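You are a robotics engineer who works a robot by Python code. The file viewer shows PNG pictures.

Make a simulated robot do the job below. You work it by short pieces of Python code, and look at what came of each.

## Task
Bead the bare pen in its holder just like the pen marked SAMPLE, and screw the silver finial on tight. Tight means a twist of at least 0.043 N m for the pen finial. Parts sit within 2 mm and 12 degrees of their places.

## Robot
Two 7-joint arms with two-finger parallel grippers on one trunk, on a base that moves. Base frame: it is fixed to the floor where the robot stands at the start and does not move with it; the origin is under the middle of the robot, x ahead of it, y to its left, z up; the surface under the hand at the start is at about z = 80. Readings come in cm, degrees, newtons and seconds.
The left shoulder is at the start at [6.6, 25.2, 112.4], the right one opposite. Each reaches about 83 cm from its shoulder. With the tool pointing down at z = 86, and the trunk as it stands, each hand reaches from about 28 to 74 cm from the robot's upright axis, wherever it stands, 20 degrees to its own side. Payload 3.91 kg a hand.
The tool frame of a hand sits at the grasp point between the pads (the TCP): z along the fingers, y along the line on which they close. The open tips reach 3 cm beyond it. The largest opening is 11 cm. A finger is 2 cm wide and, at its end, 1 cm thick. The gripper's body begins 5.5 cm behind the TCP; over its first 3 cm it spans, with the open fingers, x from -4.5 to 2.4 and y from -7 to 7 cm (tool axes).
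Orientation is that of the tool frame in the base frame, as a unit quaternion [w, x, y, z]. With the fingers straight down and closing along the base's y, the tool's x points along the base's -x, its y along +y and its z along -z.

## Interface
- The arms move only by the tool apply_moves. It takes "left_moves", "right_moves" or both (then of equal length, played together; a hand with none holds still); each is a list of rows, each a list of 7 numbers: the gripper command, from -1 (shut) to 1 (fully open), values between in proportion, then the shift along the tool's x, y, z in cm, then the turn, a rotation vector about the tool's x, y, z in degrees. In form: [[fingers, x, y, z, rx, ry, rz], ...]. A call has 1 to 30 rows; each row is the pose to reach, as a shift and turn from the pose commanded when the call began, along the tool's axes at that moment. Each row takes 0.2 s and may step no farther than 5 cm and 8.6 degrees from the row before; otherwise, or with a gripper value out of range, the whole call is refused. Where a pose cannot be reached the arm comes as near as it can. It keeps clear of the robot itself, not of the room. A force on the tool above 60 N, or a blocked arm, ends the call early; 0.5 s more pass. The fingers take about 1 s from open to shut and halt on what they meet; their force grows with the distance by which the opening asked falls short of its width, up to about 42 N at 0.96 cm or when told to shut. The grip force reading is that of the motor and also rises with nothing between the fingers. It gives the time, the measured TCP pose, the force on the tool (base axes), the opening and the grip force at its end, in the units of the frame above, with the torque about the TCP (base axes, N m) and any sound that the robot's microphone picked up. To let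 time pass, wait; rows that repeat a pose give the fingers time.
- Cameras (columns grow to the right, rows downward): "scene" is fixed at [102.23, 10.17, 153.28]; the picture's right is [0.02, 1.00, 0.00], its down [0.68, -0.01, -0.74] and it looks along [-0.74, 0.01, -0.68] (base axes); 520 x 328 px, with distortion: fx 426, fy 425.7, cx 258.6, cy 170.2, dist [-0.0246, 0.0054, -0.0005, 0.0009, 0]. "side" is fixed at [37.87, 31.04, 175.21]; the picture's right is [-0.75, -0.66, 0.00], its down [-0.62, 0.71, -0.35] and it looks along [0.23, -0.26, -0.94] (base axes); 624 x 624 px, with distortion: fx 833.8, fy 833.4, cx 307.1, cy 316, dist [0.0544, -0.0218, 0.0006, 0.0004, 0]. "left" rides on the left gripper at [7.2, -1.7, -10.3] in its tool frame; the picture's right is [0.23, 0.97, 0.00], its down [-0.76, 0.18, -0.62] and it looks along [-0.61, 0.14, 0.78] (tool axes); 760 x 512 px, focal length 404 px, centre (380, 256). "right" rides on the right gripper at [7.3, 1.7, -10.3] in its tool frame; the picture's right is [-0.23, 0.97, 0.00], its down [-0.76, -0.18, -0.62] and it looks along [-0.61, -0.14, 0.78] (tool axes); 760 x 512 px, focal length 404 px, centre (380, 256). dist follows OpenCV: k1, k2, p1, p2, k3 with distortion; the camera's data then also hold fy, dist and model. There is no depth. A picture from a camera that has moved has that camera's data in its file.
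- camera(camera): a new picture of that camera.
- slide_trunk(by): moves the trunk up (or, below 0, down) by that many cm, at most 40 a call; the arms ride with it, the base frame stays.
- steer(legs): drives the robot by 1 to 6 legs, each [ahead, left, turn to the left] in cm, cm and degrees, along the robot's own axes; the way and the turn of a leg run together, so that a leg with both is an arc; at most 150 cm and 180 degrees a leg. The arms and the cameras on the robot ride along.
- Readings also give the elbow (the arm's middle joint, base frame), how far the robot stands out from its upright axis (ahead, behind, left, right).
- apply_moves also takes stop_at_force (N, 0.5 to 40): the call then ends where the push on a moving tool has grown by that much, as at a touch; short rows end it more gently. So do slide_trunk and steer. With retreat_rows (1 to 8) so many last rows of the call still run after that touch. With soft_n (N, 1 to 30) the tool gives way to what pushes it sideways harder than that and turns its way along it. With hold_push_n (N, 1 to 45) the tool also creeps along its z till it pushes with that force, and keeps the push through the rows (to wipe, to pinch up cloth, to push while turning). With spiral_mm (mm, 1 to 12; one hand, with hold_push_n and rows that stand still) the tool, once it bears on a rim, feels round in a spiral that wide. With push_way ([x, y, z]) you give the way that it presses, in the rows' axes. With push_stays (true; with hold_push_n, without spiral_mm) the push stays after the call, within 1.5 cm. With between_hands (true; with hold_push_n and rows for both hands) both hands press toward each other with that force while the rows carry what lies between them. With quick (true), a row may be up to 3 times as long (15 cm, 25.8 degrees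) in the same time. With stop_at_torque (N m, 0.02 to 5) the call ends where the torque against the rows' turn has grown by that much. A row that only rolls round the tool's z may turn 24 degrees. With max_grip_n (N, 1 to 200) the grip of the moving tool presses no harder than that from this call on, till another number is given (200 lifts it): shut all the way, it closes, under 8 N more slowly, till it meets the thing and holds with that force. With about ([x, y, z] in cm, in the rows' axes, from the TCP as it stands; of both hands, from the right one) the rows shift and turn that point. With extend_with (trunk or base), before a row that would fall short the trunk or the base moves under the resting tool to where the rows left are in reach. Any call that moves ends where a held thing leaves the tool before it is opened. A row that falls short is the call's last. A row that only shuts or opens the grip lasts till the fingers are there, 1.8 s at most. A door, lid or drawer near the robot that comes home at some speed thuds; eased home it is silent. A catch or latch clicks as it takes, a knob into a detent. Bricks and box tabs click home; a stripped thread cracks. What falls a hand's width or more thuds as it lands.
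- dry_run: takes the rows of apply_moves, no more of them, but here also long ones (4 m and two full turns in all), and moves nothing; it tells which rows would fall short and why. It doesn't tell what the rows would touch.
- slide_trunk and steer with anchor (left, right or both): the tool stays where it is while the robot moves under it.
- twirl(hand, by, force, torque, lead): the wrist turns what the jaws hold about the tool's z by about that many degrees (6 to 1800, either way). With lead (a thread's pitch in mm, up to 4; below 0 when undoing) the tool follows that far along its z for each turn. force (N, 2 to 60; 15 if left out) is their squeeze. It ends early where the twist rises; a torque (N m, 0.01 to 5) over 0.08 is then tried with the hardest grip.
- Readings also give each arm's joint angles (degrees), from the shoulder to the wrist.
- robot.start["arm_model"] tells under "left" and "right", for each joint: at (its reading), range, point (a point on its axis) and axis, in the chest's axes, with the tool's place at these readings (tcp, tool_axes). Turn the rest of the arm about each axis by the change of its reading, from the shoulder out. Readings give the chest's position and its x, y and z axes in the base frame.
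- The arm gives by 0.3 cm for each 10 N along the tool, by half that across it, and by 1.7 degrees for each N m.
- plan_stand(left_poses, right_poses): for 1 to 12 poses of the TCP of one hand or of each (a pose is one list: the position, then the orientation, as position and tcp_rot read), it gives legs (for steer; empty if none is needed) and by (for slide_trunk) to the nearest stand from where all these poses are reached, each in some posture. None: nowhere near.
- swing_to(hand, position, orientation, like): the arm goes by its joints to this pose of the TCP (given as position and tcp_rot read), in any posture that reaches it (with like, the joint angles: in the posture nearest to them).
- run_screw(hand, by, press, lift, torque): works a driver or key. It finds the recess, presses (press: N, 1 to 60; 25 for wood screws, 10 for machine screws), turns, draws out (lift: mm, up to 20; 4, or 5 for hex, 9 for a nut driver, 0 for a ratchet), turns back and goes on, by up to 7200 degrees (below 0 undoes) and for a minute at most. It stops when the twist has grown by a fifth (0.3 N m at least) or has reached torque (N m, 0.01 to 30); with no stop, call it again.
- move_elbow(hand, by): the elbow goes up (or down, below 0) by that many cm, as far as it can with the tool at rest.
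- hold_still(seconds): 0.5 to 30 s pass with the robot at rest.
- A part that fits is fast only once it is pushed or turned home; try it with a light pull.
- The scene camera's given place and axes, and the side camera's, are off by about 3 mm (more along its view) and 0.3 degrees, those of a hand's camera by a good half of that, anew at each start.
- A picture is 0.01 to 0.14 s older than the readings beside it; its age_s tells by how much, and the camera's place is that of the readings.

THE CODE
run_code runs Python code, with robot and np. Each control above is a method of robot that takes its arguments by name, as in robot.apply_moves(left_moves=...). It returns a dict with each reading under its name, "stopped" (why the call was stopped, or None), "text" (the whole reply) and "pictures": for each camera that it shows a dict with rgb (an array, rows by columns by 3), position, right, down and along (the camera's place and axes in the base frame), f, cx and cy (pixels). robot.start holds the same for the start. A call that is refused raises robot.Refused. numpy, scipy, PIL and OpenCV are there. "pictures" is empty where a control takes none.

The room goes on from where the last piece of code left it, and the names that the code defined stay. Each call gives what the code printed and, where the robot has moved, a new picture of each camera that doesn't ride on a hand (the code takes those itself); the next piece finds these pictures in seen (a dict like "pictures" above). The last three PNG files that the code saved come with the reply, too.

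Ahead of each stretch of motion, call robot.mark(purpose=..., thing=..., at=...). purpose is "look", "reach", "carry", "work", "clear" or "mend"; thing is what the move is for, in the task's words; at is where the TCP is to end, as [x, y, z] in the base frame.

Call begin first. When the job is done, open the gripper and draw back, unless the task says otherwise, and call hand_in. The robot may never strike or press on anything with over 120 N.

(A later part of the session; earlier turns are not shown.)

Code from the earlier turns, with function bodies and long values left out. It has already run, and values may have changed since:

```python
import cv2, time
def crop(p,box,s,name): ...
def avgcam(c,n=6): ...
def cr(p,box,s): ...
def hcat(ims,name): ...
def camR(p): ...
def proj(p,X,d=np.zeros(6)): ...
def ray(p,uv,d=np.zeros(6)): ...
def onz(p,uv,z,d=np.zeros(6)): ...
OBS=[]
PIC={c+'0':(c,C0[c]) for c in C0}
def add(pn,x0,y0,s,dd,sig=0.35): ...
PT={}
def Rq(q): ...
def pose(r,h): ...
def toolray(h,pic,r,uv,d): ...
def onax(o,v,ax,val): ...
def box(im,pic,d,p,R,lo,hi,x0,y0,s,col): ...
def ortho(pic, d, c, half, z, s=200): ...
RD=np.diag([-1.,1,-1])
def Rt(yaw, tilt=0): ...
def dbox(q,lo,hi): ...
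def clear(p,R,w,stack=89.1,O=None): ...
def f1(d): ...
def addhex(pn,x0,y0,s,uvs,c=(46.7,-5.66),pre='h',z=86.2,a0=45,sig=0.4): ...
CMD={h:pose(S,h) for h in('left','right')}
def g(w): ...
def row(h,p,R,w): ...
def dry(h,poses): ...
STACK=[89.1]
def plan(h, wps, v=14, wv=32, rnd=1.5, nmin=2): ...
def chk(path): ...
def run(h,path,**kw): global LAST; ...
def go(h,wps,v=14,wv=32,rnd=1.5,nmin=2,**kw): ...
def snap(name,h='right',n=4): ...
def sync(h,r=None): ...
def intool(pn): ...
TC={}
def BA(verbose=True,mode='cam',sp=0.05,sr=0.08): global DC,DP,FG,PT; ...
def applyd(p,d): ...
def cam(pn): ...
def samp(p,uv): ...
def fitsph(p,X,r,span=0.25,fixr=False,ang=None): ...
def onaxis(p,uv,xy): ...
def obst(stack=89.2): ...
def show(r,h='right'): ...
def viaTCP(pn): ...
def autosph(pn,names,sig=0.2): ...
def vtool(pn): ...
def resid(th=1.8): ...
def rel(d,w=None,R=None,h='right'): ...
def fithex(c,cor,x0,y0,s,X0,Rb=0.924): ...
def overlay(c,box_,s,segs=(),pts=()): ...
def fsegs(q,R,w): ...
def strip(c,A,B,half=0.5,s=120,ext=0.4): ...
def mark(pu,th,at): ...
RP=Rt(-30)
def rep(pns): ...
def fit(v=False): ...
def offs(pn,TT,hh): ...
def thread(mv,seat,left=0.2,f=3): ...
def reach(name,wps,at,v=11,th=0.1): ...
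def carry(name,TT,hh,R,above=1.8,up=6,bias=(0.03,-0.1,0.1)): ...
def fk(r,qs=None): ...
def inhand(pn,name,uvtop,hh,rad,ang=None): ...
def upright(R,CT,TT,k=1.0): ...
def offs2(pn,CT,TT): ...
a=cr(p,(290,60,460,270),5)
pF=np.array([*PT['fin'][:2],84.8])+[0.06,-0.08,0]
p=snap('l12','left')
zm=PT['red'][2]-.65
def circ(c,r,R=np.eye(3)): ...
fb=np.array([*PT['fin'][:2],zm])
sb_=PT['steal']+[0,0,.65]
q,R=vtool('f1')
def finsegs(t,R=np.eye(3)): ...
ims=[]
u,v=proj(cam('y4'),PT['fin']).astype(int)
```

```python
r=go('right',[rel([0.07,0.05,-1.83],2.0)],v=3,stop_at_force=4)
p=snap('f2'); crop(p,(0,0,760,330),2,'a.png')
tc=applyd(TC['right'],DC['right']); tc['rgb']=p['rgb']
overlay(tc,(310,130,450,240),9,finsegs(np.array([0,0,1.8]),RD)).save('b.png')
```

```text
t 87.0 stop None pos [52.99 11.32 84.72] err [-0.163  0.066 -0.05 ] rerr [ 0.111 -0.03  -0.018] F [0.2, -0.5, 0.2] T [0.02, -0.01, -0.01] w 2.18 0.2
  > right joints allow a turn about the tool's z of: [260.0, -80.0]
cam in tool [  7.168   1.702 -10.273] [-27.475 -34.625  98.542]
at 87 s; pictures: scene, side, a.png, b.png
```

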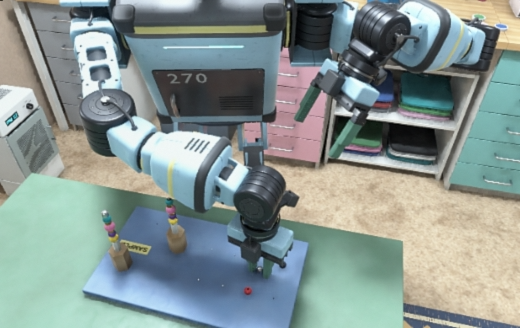

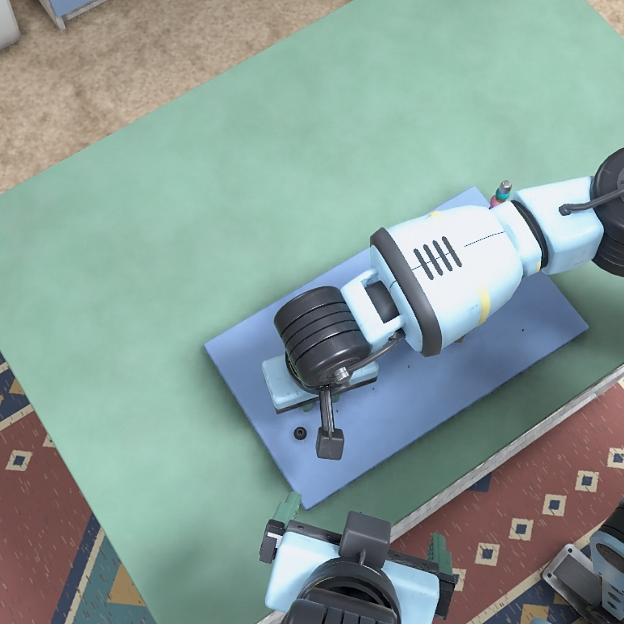

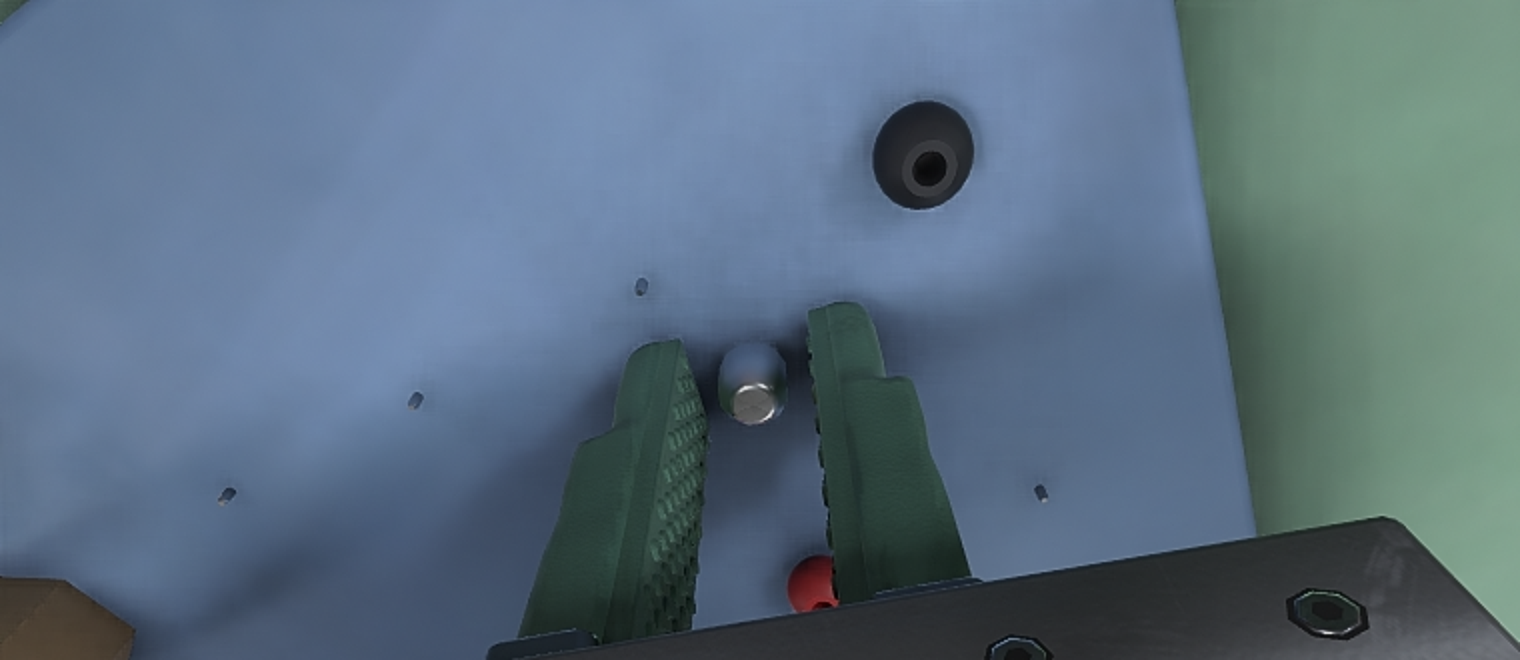

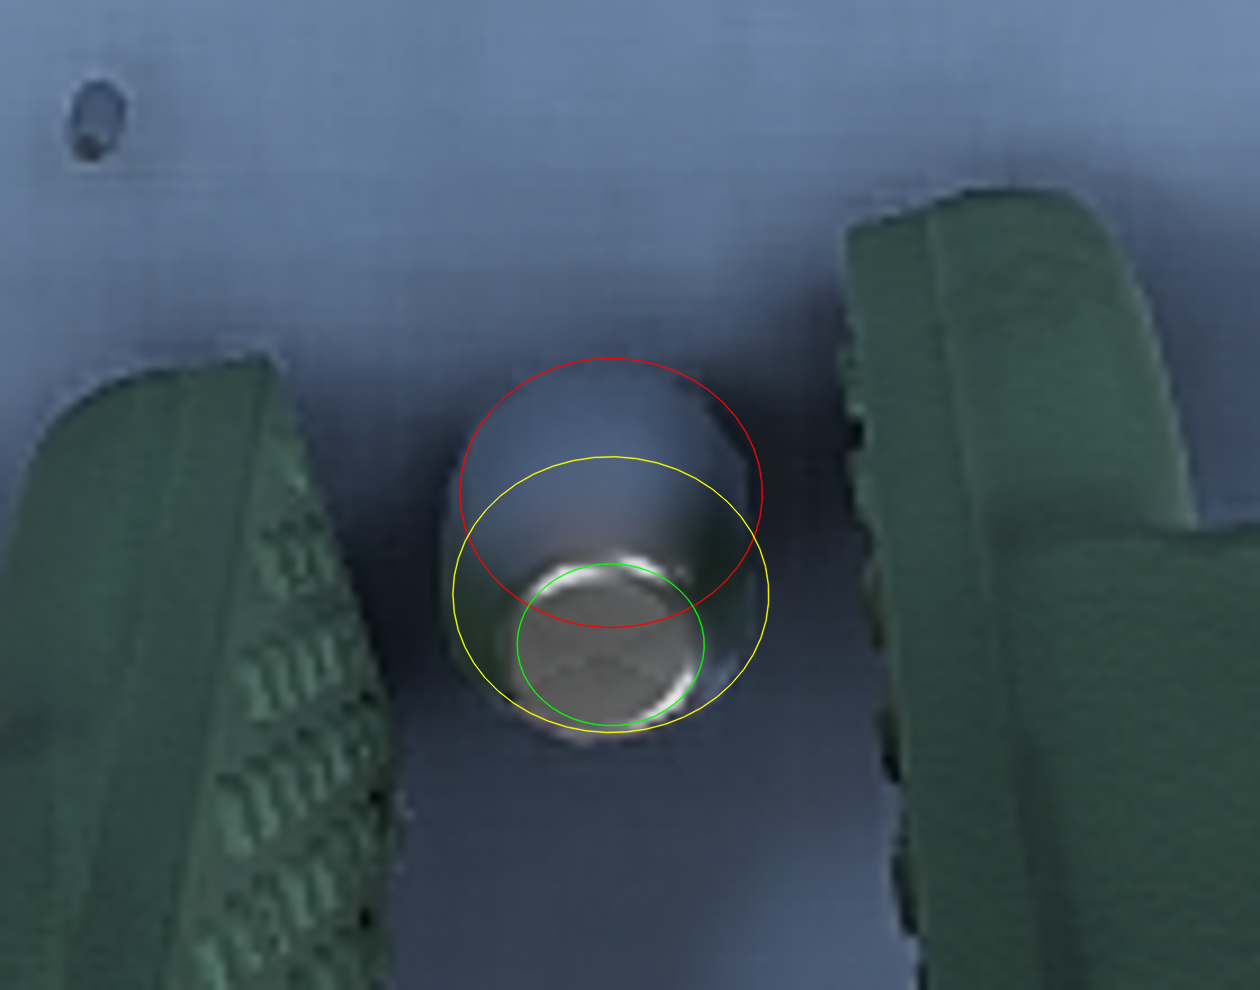

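```python
add('f2',0,0,2,dict(d2=(227,496),d3=(415.5,401),d4=(641.5,287),d6=(1041.5,493),hb0=(135,629)),0.45)
add('f2',310,130,9,dict(ftop=(600,656)),0.2)
fit();autosph('f2',['black']);fit();rep(['f2'])
q,R=vtool('f2'); TT=R.T@(PT['ftop']-q); print(TT)
if abs(TT[0])<0.08:
    r=run('right',[rel([0,0,0],0)],max_grip_n=14)
    p=snap('f3'); a=cr(p,(330,150,430,230),7)
    TT[1]=0
    r=carry('silver finial',TT,0.7,RP,above=2.0,up=3,bias=(0.08,-0.08,0.0))
    p=snap('f4'); crop(p,(0,0,760,330),2,'a.png'); crop(p,(310,130,450,240),9,'b.png');hcat([cr(p,(310,0,450,130),8),a],'c.png')
```

```text
f2 [53.064 11.323 84.645] vis-read [ 0.074  0.003 -0.075] vis-cmd [-0.089  0.07  -0.125] [ 0.05  -0.058  0.073]
[ 0.017 -0.039  1.716]
t 88.2 stop None pos [52.99 11.33 84.72] err [-0.163  0.076 -0.05 ] rerr [ 0.111 -0.03  -0.018] F [0.6, 0.6, -0.2] T [-0.01, -0.01, -0.01] w 1.15 16.2
  > right joints allow a turn about the tool's z of: [260.0, -80.0]
cam in tool [  7.176   1.697 -10.273] [-27.5   -34.624  98.53 ]
15 {'body': 5.7, 'box': 8.5, 'fing': 1.6, 'fl': 10.3, 'cam': 11.6}
every row is in reach
t 91.5 stop None pos [ 46.67  -5.62 100.78] err [-0.101  0.043 -0.106] rerr [ 0.192 -0.17   0.093] F [0.1, 0.1, 0.3] T [0.01, -0.04, 0.02] w 1.15 16.2
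  > right joints allow a turn about the tool's z of: [270.0, -100.0]
cam in tool [  7.197   1.704 -10.539] [-27.22  -34.564  98.799]
at 92 s; pictures: scene, side, a.png, b.png, c.png
```

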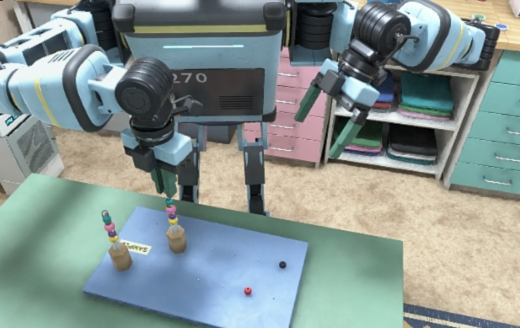

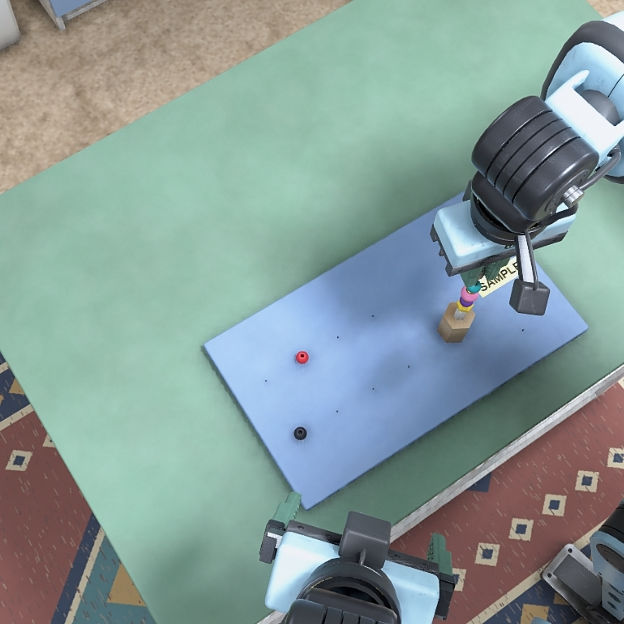

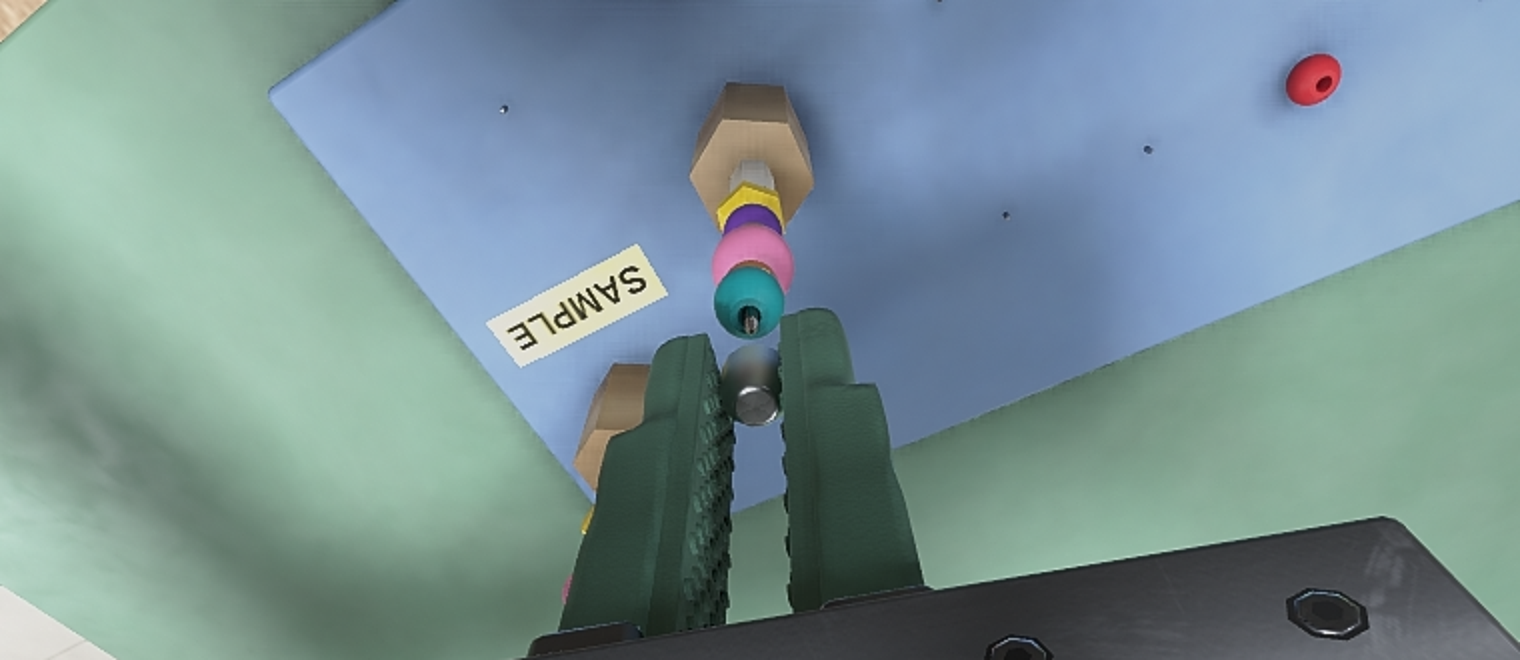

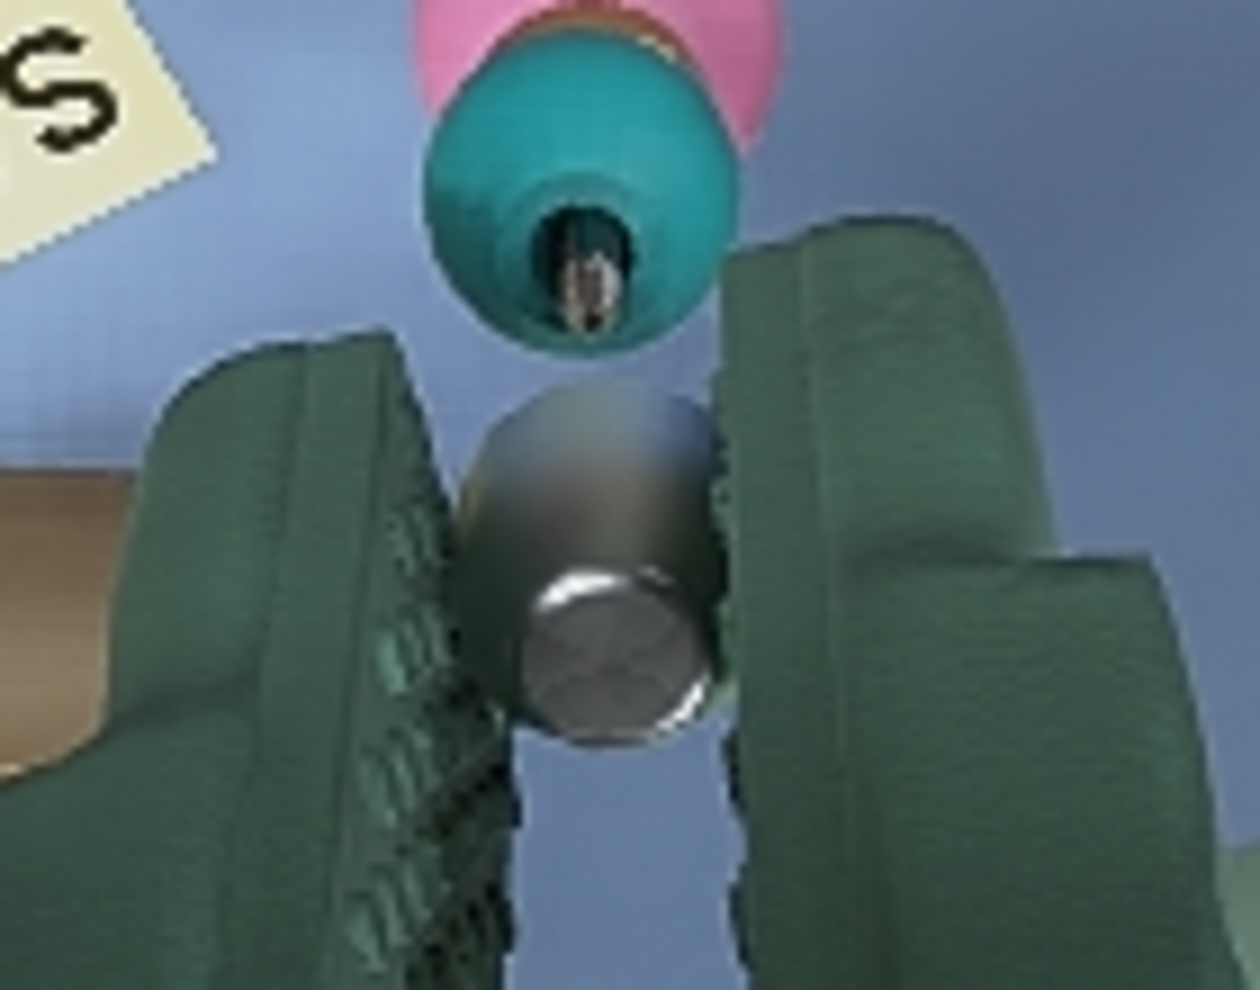

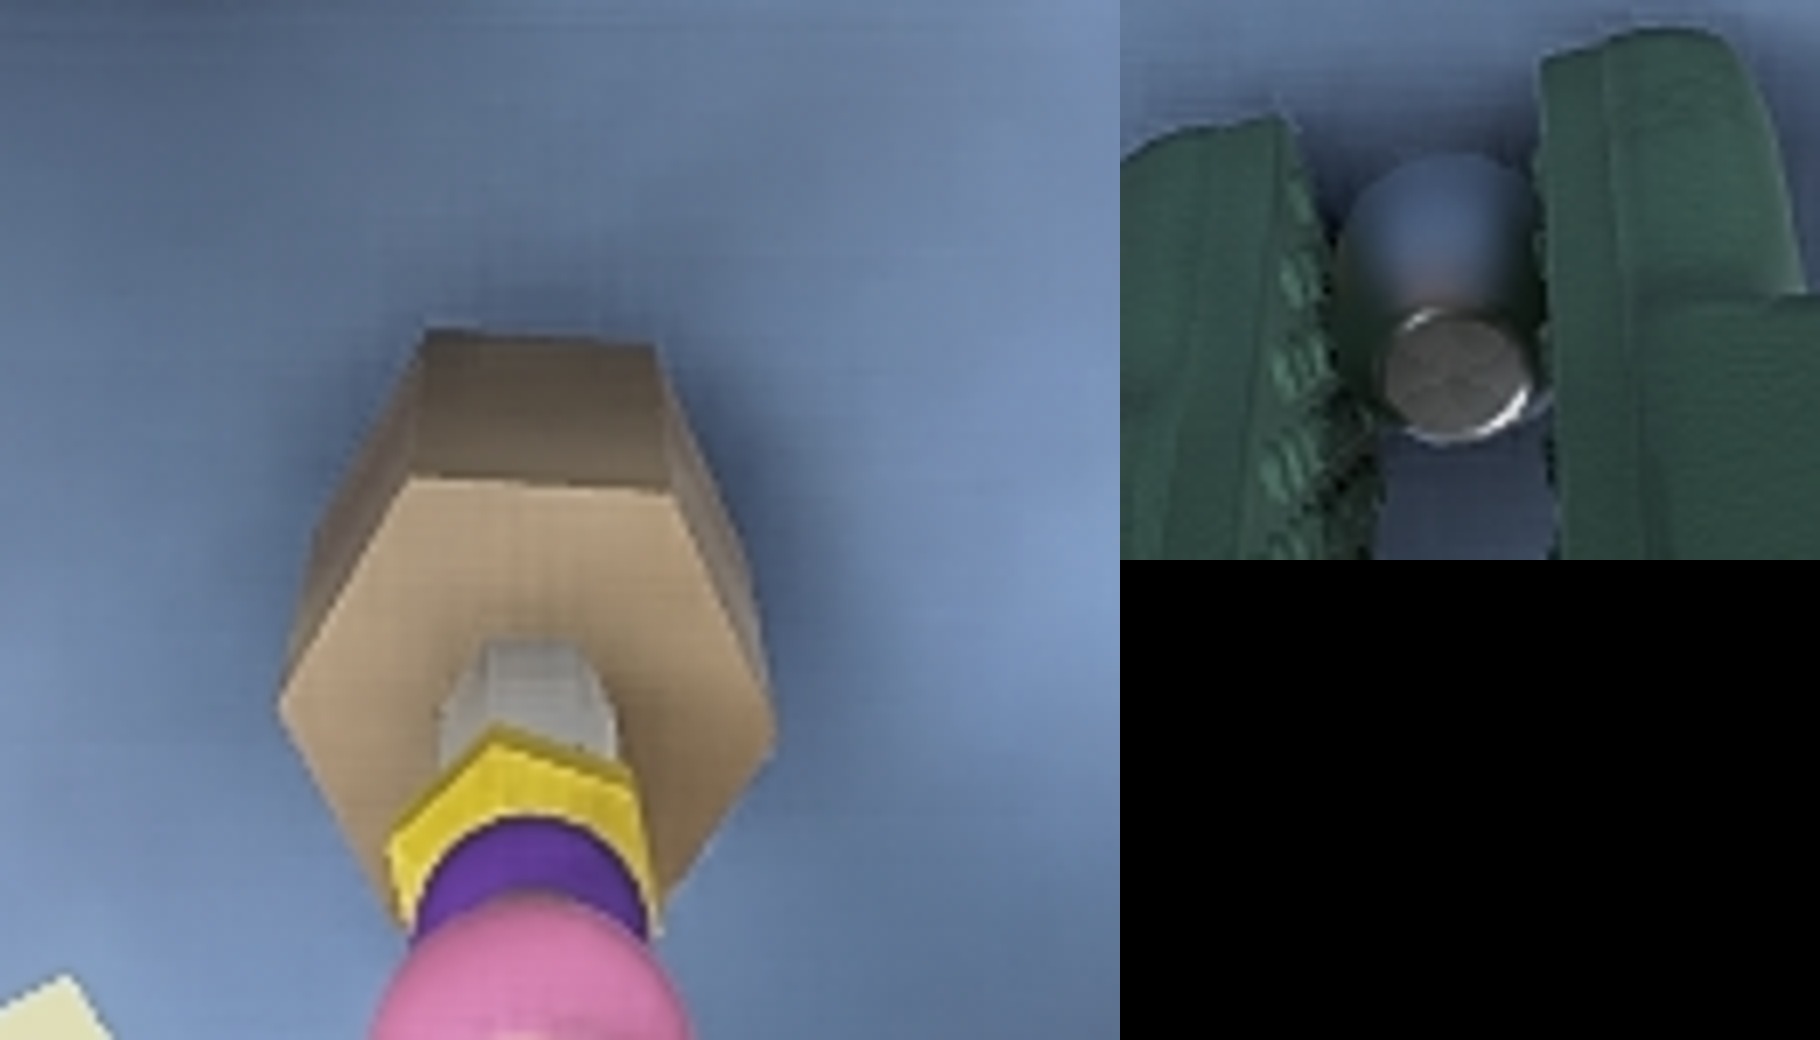

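```python
add('f4',310,0,8,dict(h2=(411,477),h1=(672,494),h0=(779,734),h3=(276,707),hb2=(429,329),l3=(69,972)),0.25)
add('f4',310,130,9,dict(l4=(220,158)),0.4)
add('f4',0,0,2,dict(d1=(504,109),d5=(1006,215),d7=(1148,149.5),l2=(485.5,323.5),l1=(520,368)),0.45)
fit();autosph('f4',['red']);fit();resid();rep(['f4'])
q,R=vtool('f2'); zt=(R.T@(PT['ftop']-q))[2]
tc=applyd(TC['right'],DC['right']); TT=onz(tc,np.array([310+614/9,130+661/9]),zt); print(TT)
tip=onz(cam('f4'),np.array([310+592/9,130+324/9]),PT['rodt'][2]); print('tip shift',tip-PT['rodt'])
mv=offs('f4',TT,.7)+tip-PT['rodt']; print(mv); TIPS=tip-PT['rodt']
if np.hypot(*mv[:2])<0.25:
    r=run('right',[rel([mv[0],mv[1],(mv[2]+0.1)*z]) for z in (0.15,0.4,0.65,0.85,0.95,1)],stop_at_force=2.5)
    p=snap('f5'); crop(p,(0,0,760,330),2,'a.png'); tc['rgb']=p['rgb']; overlay(tc,(310,130,450,240),9,finsegs(TT,RD)).save('b.png');crop(p,(310,0,450,130),8,'c.png')
```

```text
y1 h4 [485.571  95.286] [0.016 0.665]
y1 rodt [545.286 139.429] [0.612 0.246]
y2 sa [256.2  97. ] [0.559 0.078]
s3 h0 [410.375  90.25 ] [-0.01   0.512]
k1 sb [138.   282.75] [ 1.186 -0.262]
f4 [ 46.774  -5.577 100.847] vis-read [0.104 0.043 0.067] vis-cmd [ 0.004  0.086 -0.039] [ 0.197 -0.16   0.093]
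[-0.018  0.009  1.712]
tip shift [-0.003  0.008  0.   ]
rodt [46.67  -5.577 96.471] rodb [46.684 -5.575 89.313] move [-0.129 -0.004 -1.264]
[-0.132  0.004 -1.264]
t 93.1 stop None pos [46.56 -5.68 99.57] err [-0.079 -0.021 -0.152] rerr [ 0.081 -0.14   0.093] F [0.1, 0.9, 0.0] T [0.03, -0.01, -0.02] w 1.15 16.1
  > right joints allow a turn about the tool's z of: [240.0, -100.0]
cam in tool [  7.292   1.718 -10.496] [-27.33  -34.551  98.725]
at 93 s; pictures: scene, side, a.png, b.png, c.png
```

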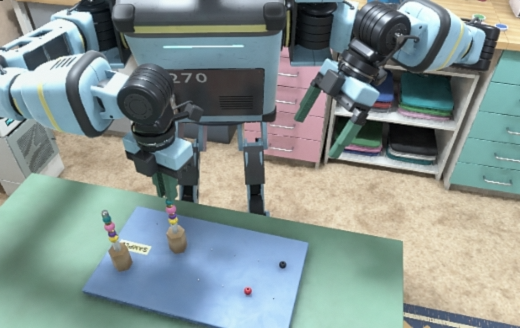

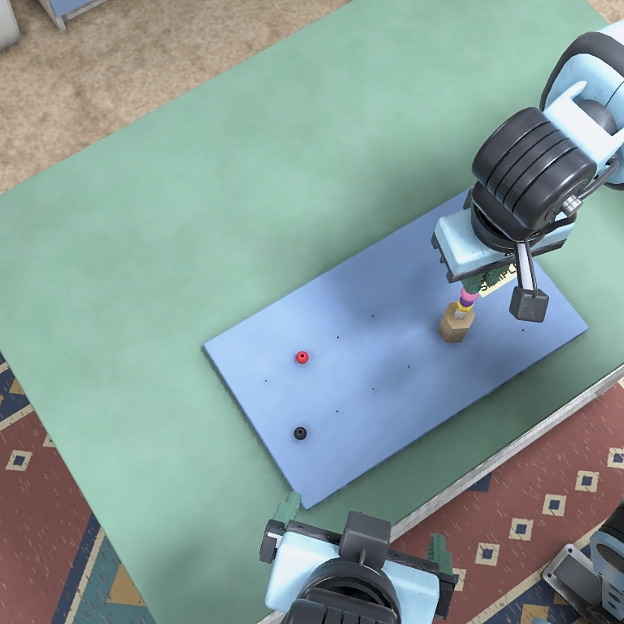

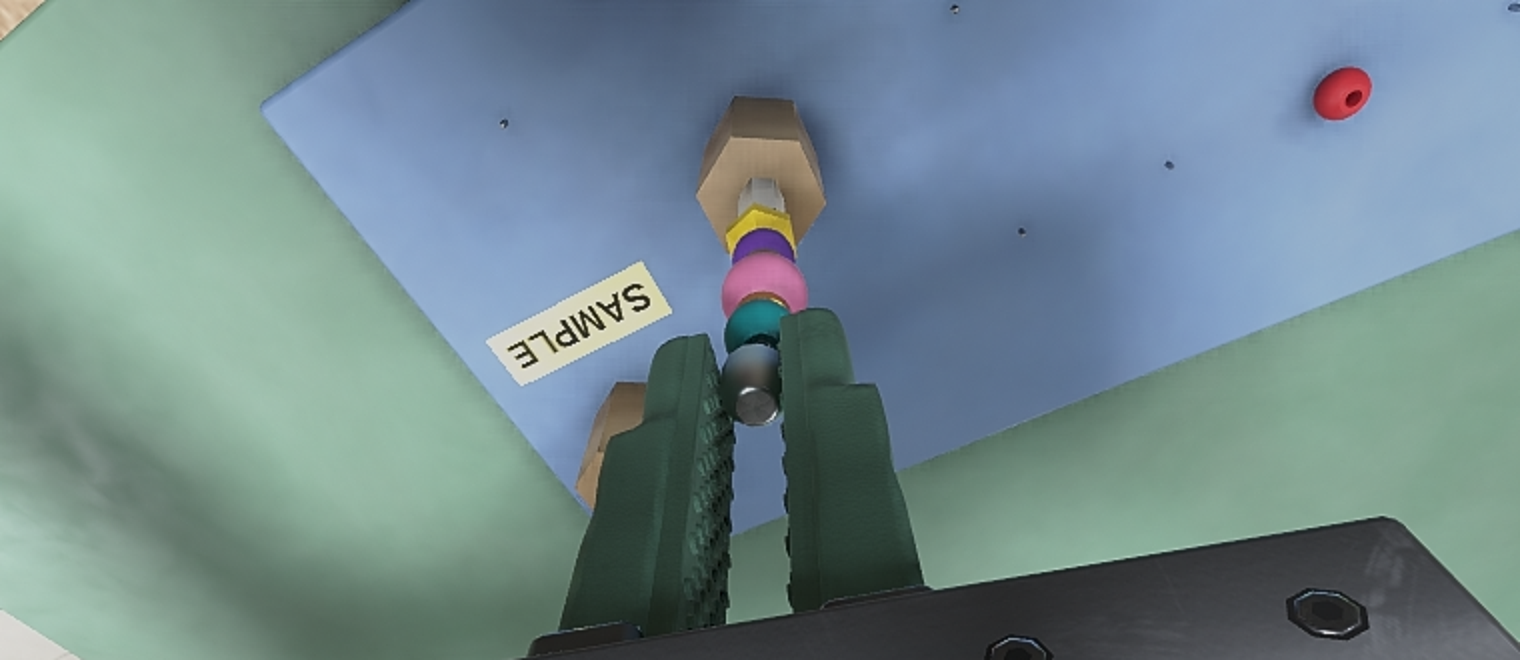

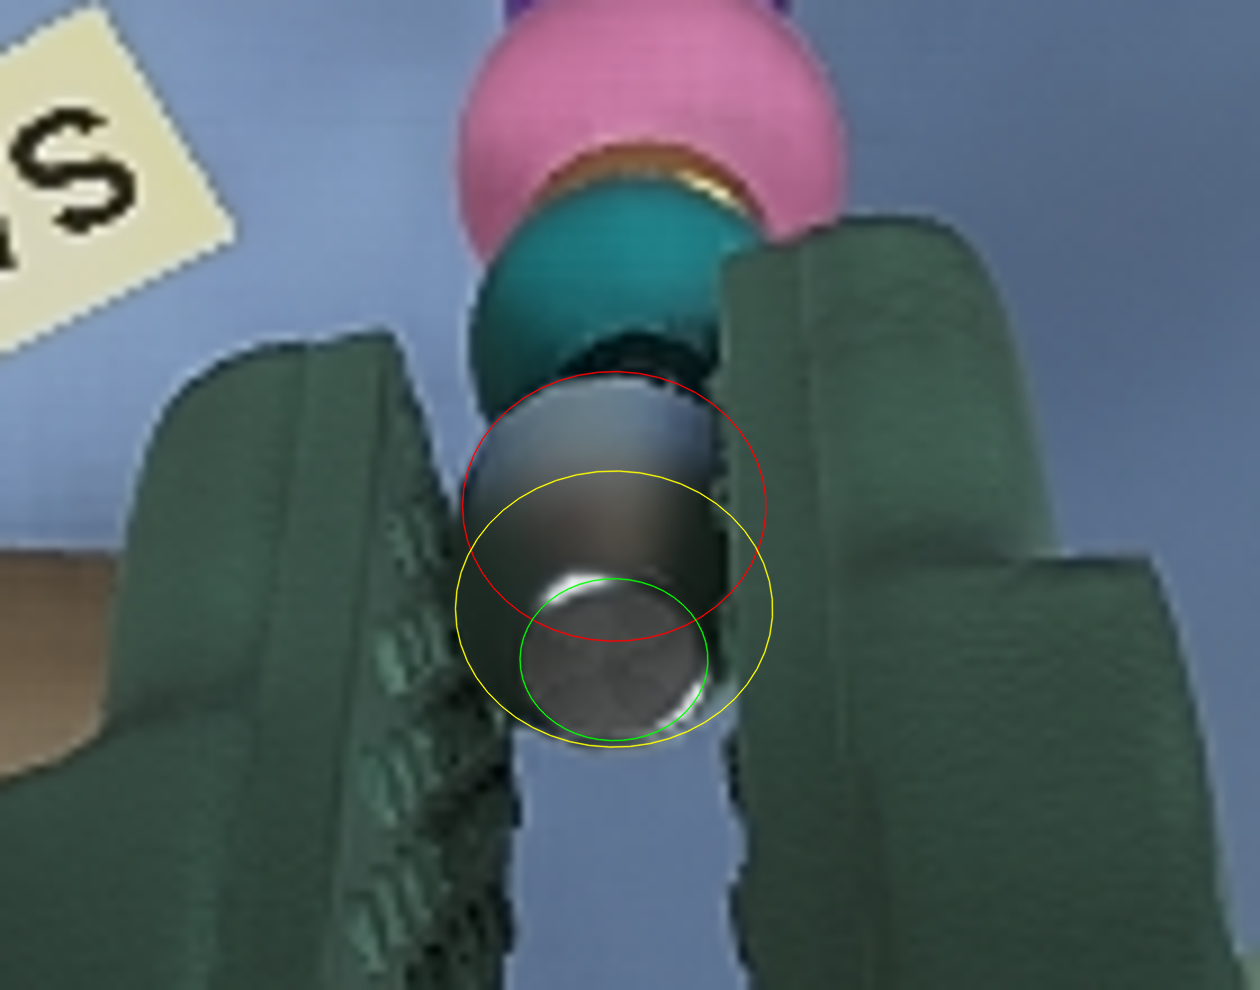

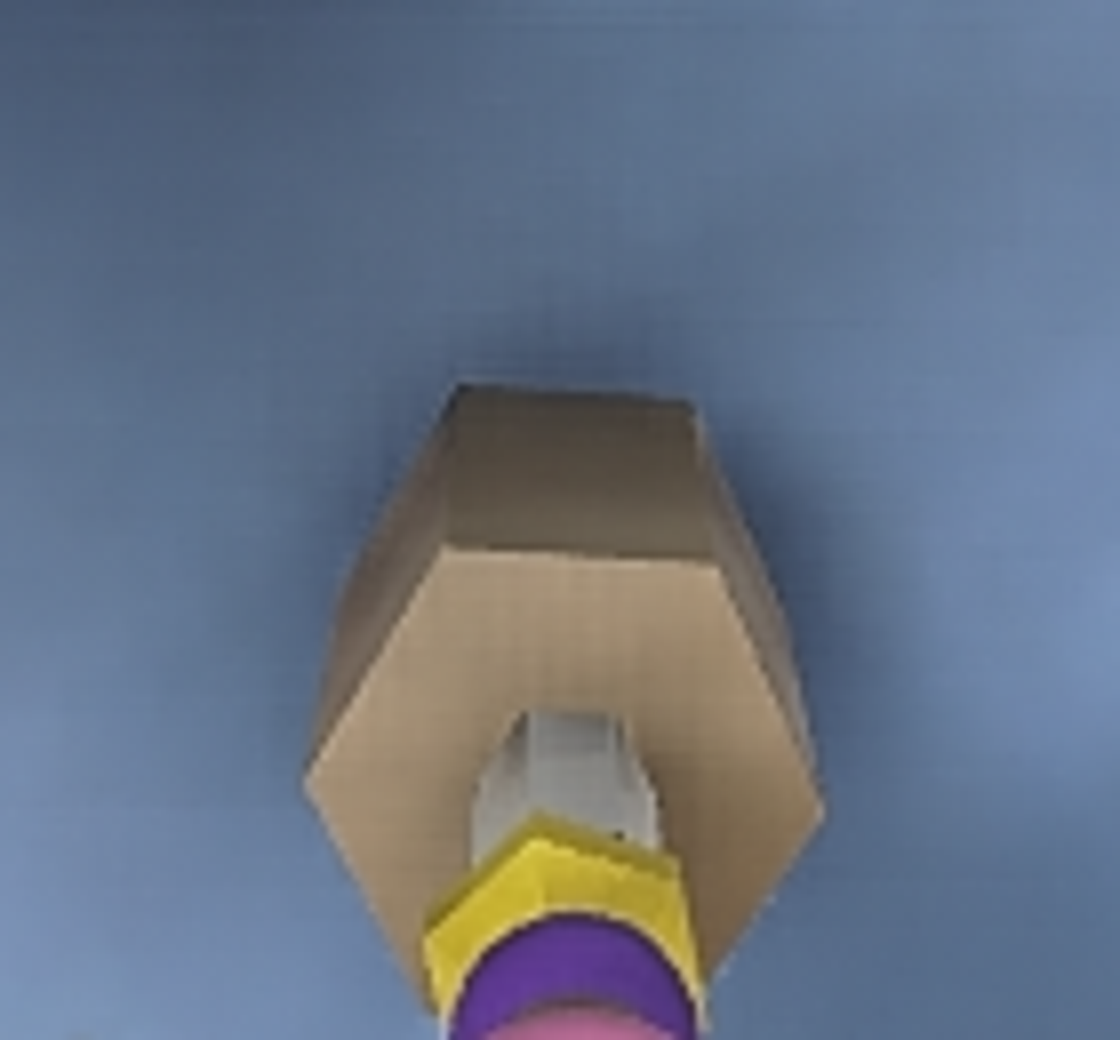

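```python
add('f5',310,0,8,dict(h2=(445,547),h1=(718,565),h0=(828,812),h3=(302,784),hb2=(459,383)),0.25)
add('f5',310,130,9,dict(l4=(240,236),l3=(98,2)),0.4)
add('f5',0,0,2,dict(d1=(504,123.5),d5=(1022,231.5),d7=(1169,165),l2=(485,341.5),l1=(521,387),d2=(955.5,9)),0.45)
fit();autosph('f5',['red']);fit();resid();rep(['f4','f5'])
mv=offs('f5',TT,.7)+TIPS; print(mv)
for pn in('f4','f5'):
    for n,z,rad,ang in(('teal',95.36,.745,np.arange(-170,-40,4)),('pink',93.31,.945,np.arange(-190,10,4))):
        for sgn in (1,-1):
            Y,uv,rr,e=fitsph(cam(pn),np.array([46.67,-5.577,z]),rad,0.16,ang=sgn*ang,fixr=True); print(pn,n,sgn,onz(cam(pn),uv,z),round(e,4))
```

```text
y1 h4 [485.571  95.286] [0.014 0.666]
y1 rodt [545.286 139.429] [0.616 0.247]
y2 sa [256.2  97. ] [0.556 0.082]
s3 h0 [410.375  90.25 ] [-0.006  0.516]
k1 sb [138.   282.75] [ 1.188 -0.263]
f4 [ 46.779  -5.578 100.846] vis-read [0.109 0.042 0.066] vis-cmd [ 0.008  0.085 -0.04 ] [ 0.191 -0.16   0.092]
f5 [46.495 -5.651 99.589] vis-read [-0.065  0.029  0.019] vis-cmd [-0.143  0.008 -0.132] [ 0.132 -0.106  0.082]
rodt [46.674 -5.577 96.468] rodb [46.686 -5.576 89.31 ] move [ 0.156  0.071 -0.009]
[ 0.152  0.08  -0.009]
f4 teal 1 [46.567 -5.549 95.36 ] 0.0033
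f4 teal -1 [46.551 -5.524 95.36 ] 0.0039
f4 pink 1 [46.672 -5.533 93.31 ] 0.0036
f4 pink -1 [46.657 -5.52  93.31 ] 0.0056
f5 teal 1 [46.559 -5.551 95.36 ] 0.0059
f5 teal -1 [46.564 -5.492 95.36 ] 0.0047
f5 pink 1 [46.671 -5.535 93.31 ] 0.0052
f5 pink -1 [46.673 -5.533 93.31 ] 0.0112
at 93 s; pictures: none, as the robot has not moved
```

```python
def track(src,dst,names):
    # carry hand-picked landmarks of src over to dst by patch matching
    A=cv2.cvtColor(PIC[src][1]['rgb'],cv2.COLOR_RGB2LAB).astype(np.float32);B=cv2.cvtColor(PIC[dst][1]['rgb'],cv2.COLOR_RGB2LAB).astype(np.float32)
    OBS[:]=[o for o in OBS if o[0]!=dst]
    for pn,n,uv,s in list(OBS):
        if pn!=src or n not in names: continue
        g0=uv+proj(cam(dst),PT[n])-proj(cam(src),PT[n])
        if min(g0[1],uv[1])<7: continue
        def patch(I,c,h):
            t=np.arange(-h*8,h*8+1)/8; X,Y=np.meshgrid(c[0]+t-.5,c[1]+t-.5); return cv2.remap(I,X.astype(np.float32),Y.astype(np.float32),cv2.INTER_CUBIC,borderMode=cv2.BORDER_REPLICATE)
        M=cv2.matchTemplate(patch(B,g0,12),patch(A,uv,5),cv2.TM_CCOEFF_NORMED); _,mx,_,loc=cv2.minMaxLoc(M)
        if mx>0.8: OBS.append((dst,n,g0+np.array(loc)/8-7,s))
        else: print('lost',n,mx)
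LM=['h0','h1','h2','h3','hb2','l1','l2','l3','l4','d1','d5','d7']
r=run('right',[rel([0.07,0.04,0.02]),rel([0.14,0.07,0.02])],stop_at_force=2.5)
p=snap('f6'); track('f5','f6',LM); fit(); autosph('f6',['red']); fit(); resid(); rep(['f6']); mv=offs('f6',TT,.7)+TIPS
tc['rgb']=p['rgb']; overlay(tc,(310,130,450,240),9,finsegs(TT,RD)).save('b.png')
```

```text
t 93.9 stop None pos [46.64 -5.54 99.57] err [-0.139  0.049 -0.172] rerr [ 0.081 -0.14   0.093] F [1.8, -0.2, -0.4] T [0.02, -0.01, -0.02] w 1.15 16.5
  > right joints allow a turn about the tool's z of: [240.0, -100.0]
cam in tool [  7.13    1.638 -10.566] [-27.235 -34.431  98.825]
y1 h4 [485.571  95.286] [0.012 0.666]
y1 rodt [545.286 139.429] [0.62  0.245]
y2 sa [256.2  97. ] [0.553 0.087]
s3 h0 [410.375  90.25 ] [-0.005  0.496]
k1 sb [138.   282.75] [ 1.188 -0.264]
f6 [46.628 -5.545 99.631] vis-read [-0.012 -0.005  0.061] vis-cmd [-0.151  0.044 -0.111] [ 0.141 -0.077  0.094]
rodt [46.674 -5.577 96.466] rodb [46.687 -5.576 89.308] move [ 0.025 -0.034 -0.053]
at 94 s; pictures: scene, side, b.png
```

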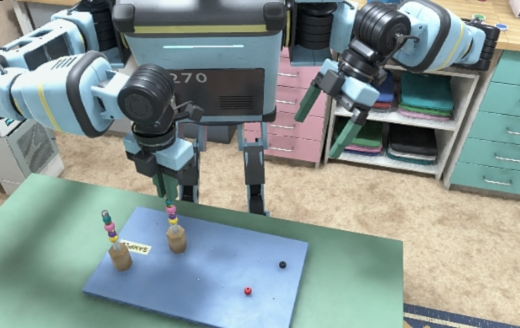

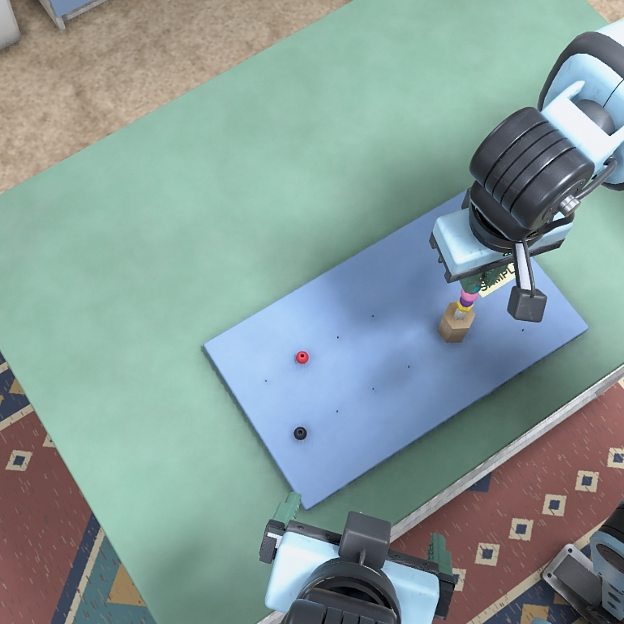

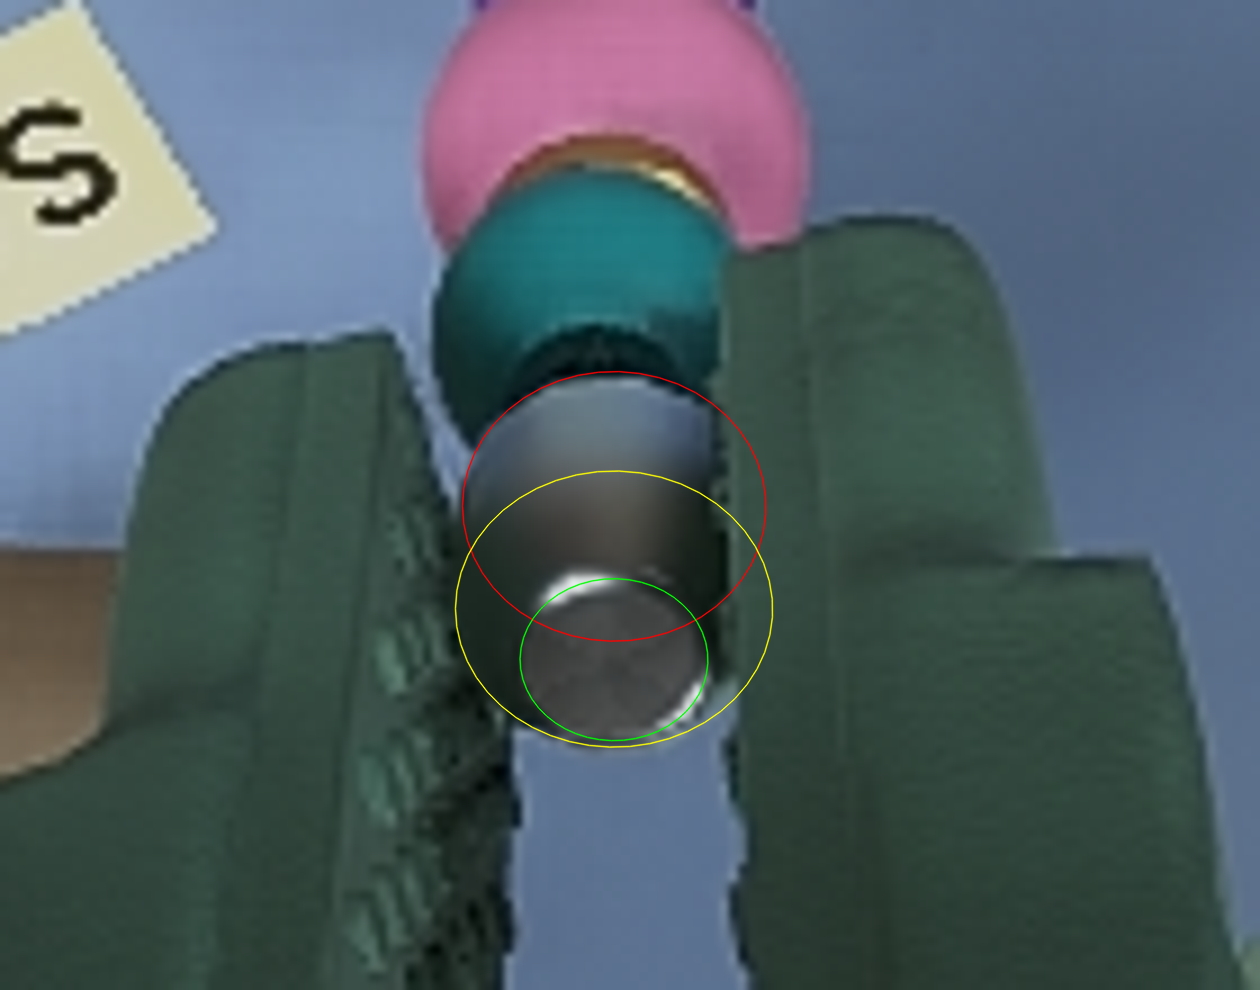

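```python
r=run('right',[rel([0.02,-0.028,-z]) for z in (0.05,0.12,0.19,0.25,0.31,0.36,0.41,0.46,0.46,0.46,0.46)],stop_at_force=3)
if r['stopped']: sync('right')
p=snap('f7'); track('f5','f7',LM); fit(); autosph('f7',['red']); fit(); rep(['f7']); mv=offs('f7',TT,.7)+TIPS
tc['rgb']=p['rgb']; overlay(tc,(310,130,450,240),9,finsegs(TT,RD)).save('b.png')
p=snap('l13','left'); crop(p,(255,190,335,290),10,'a.png')
```

```text
t 96.3 stop None pos [46.88 -5.54 99.36] err [0.081 0.077 0.078] rerr [ 0.081 -0.14   0.093] F [-1.0, 1.1, 1.8] T [0.03, 0.0, -0.01] w 1.15 16.1
  > right joints allow a turn about the tool's z of: [240.0, -100.0]
cam in tool [  7.398   1.461 -10.617] [-27.231 -34.518  98.734]
lost d1 0.7968164682388306
f7 [46.729 -5.586 99.262] vis-read [-0.151 -0.046 -0.098] vis-cmd [-0.069  0.031 -0.02 ] [ 0.151 -0.028  0.076]
rodt [46.681 -5.575 96.465] rodb [46.693 -5.575 89.308] move [-0.069  0.008  0.316]
cam in tool [  7.232  -1.722 -10.404] [-32.593 -25.755  73.859]
at 96 s; pictures: scene, side, b.png, a.png
```

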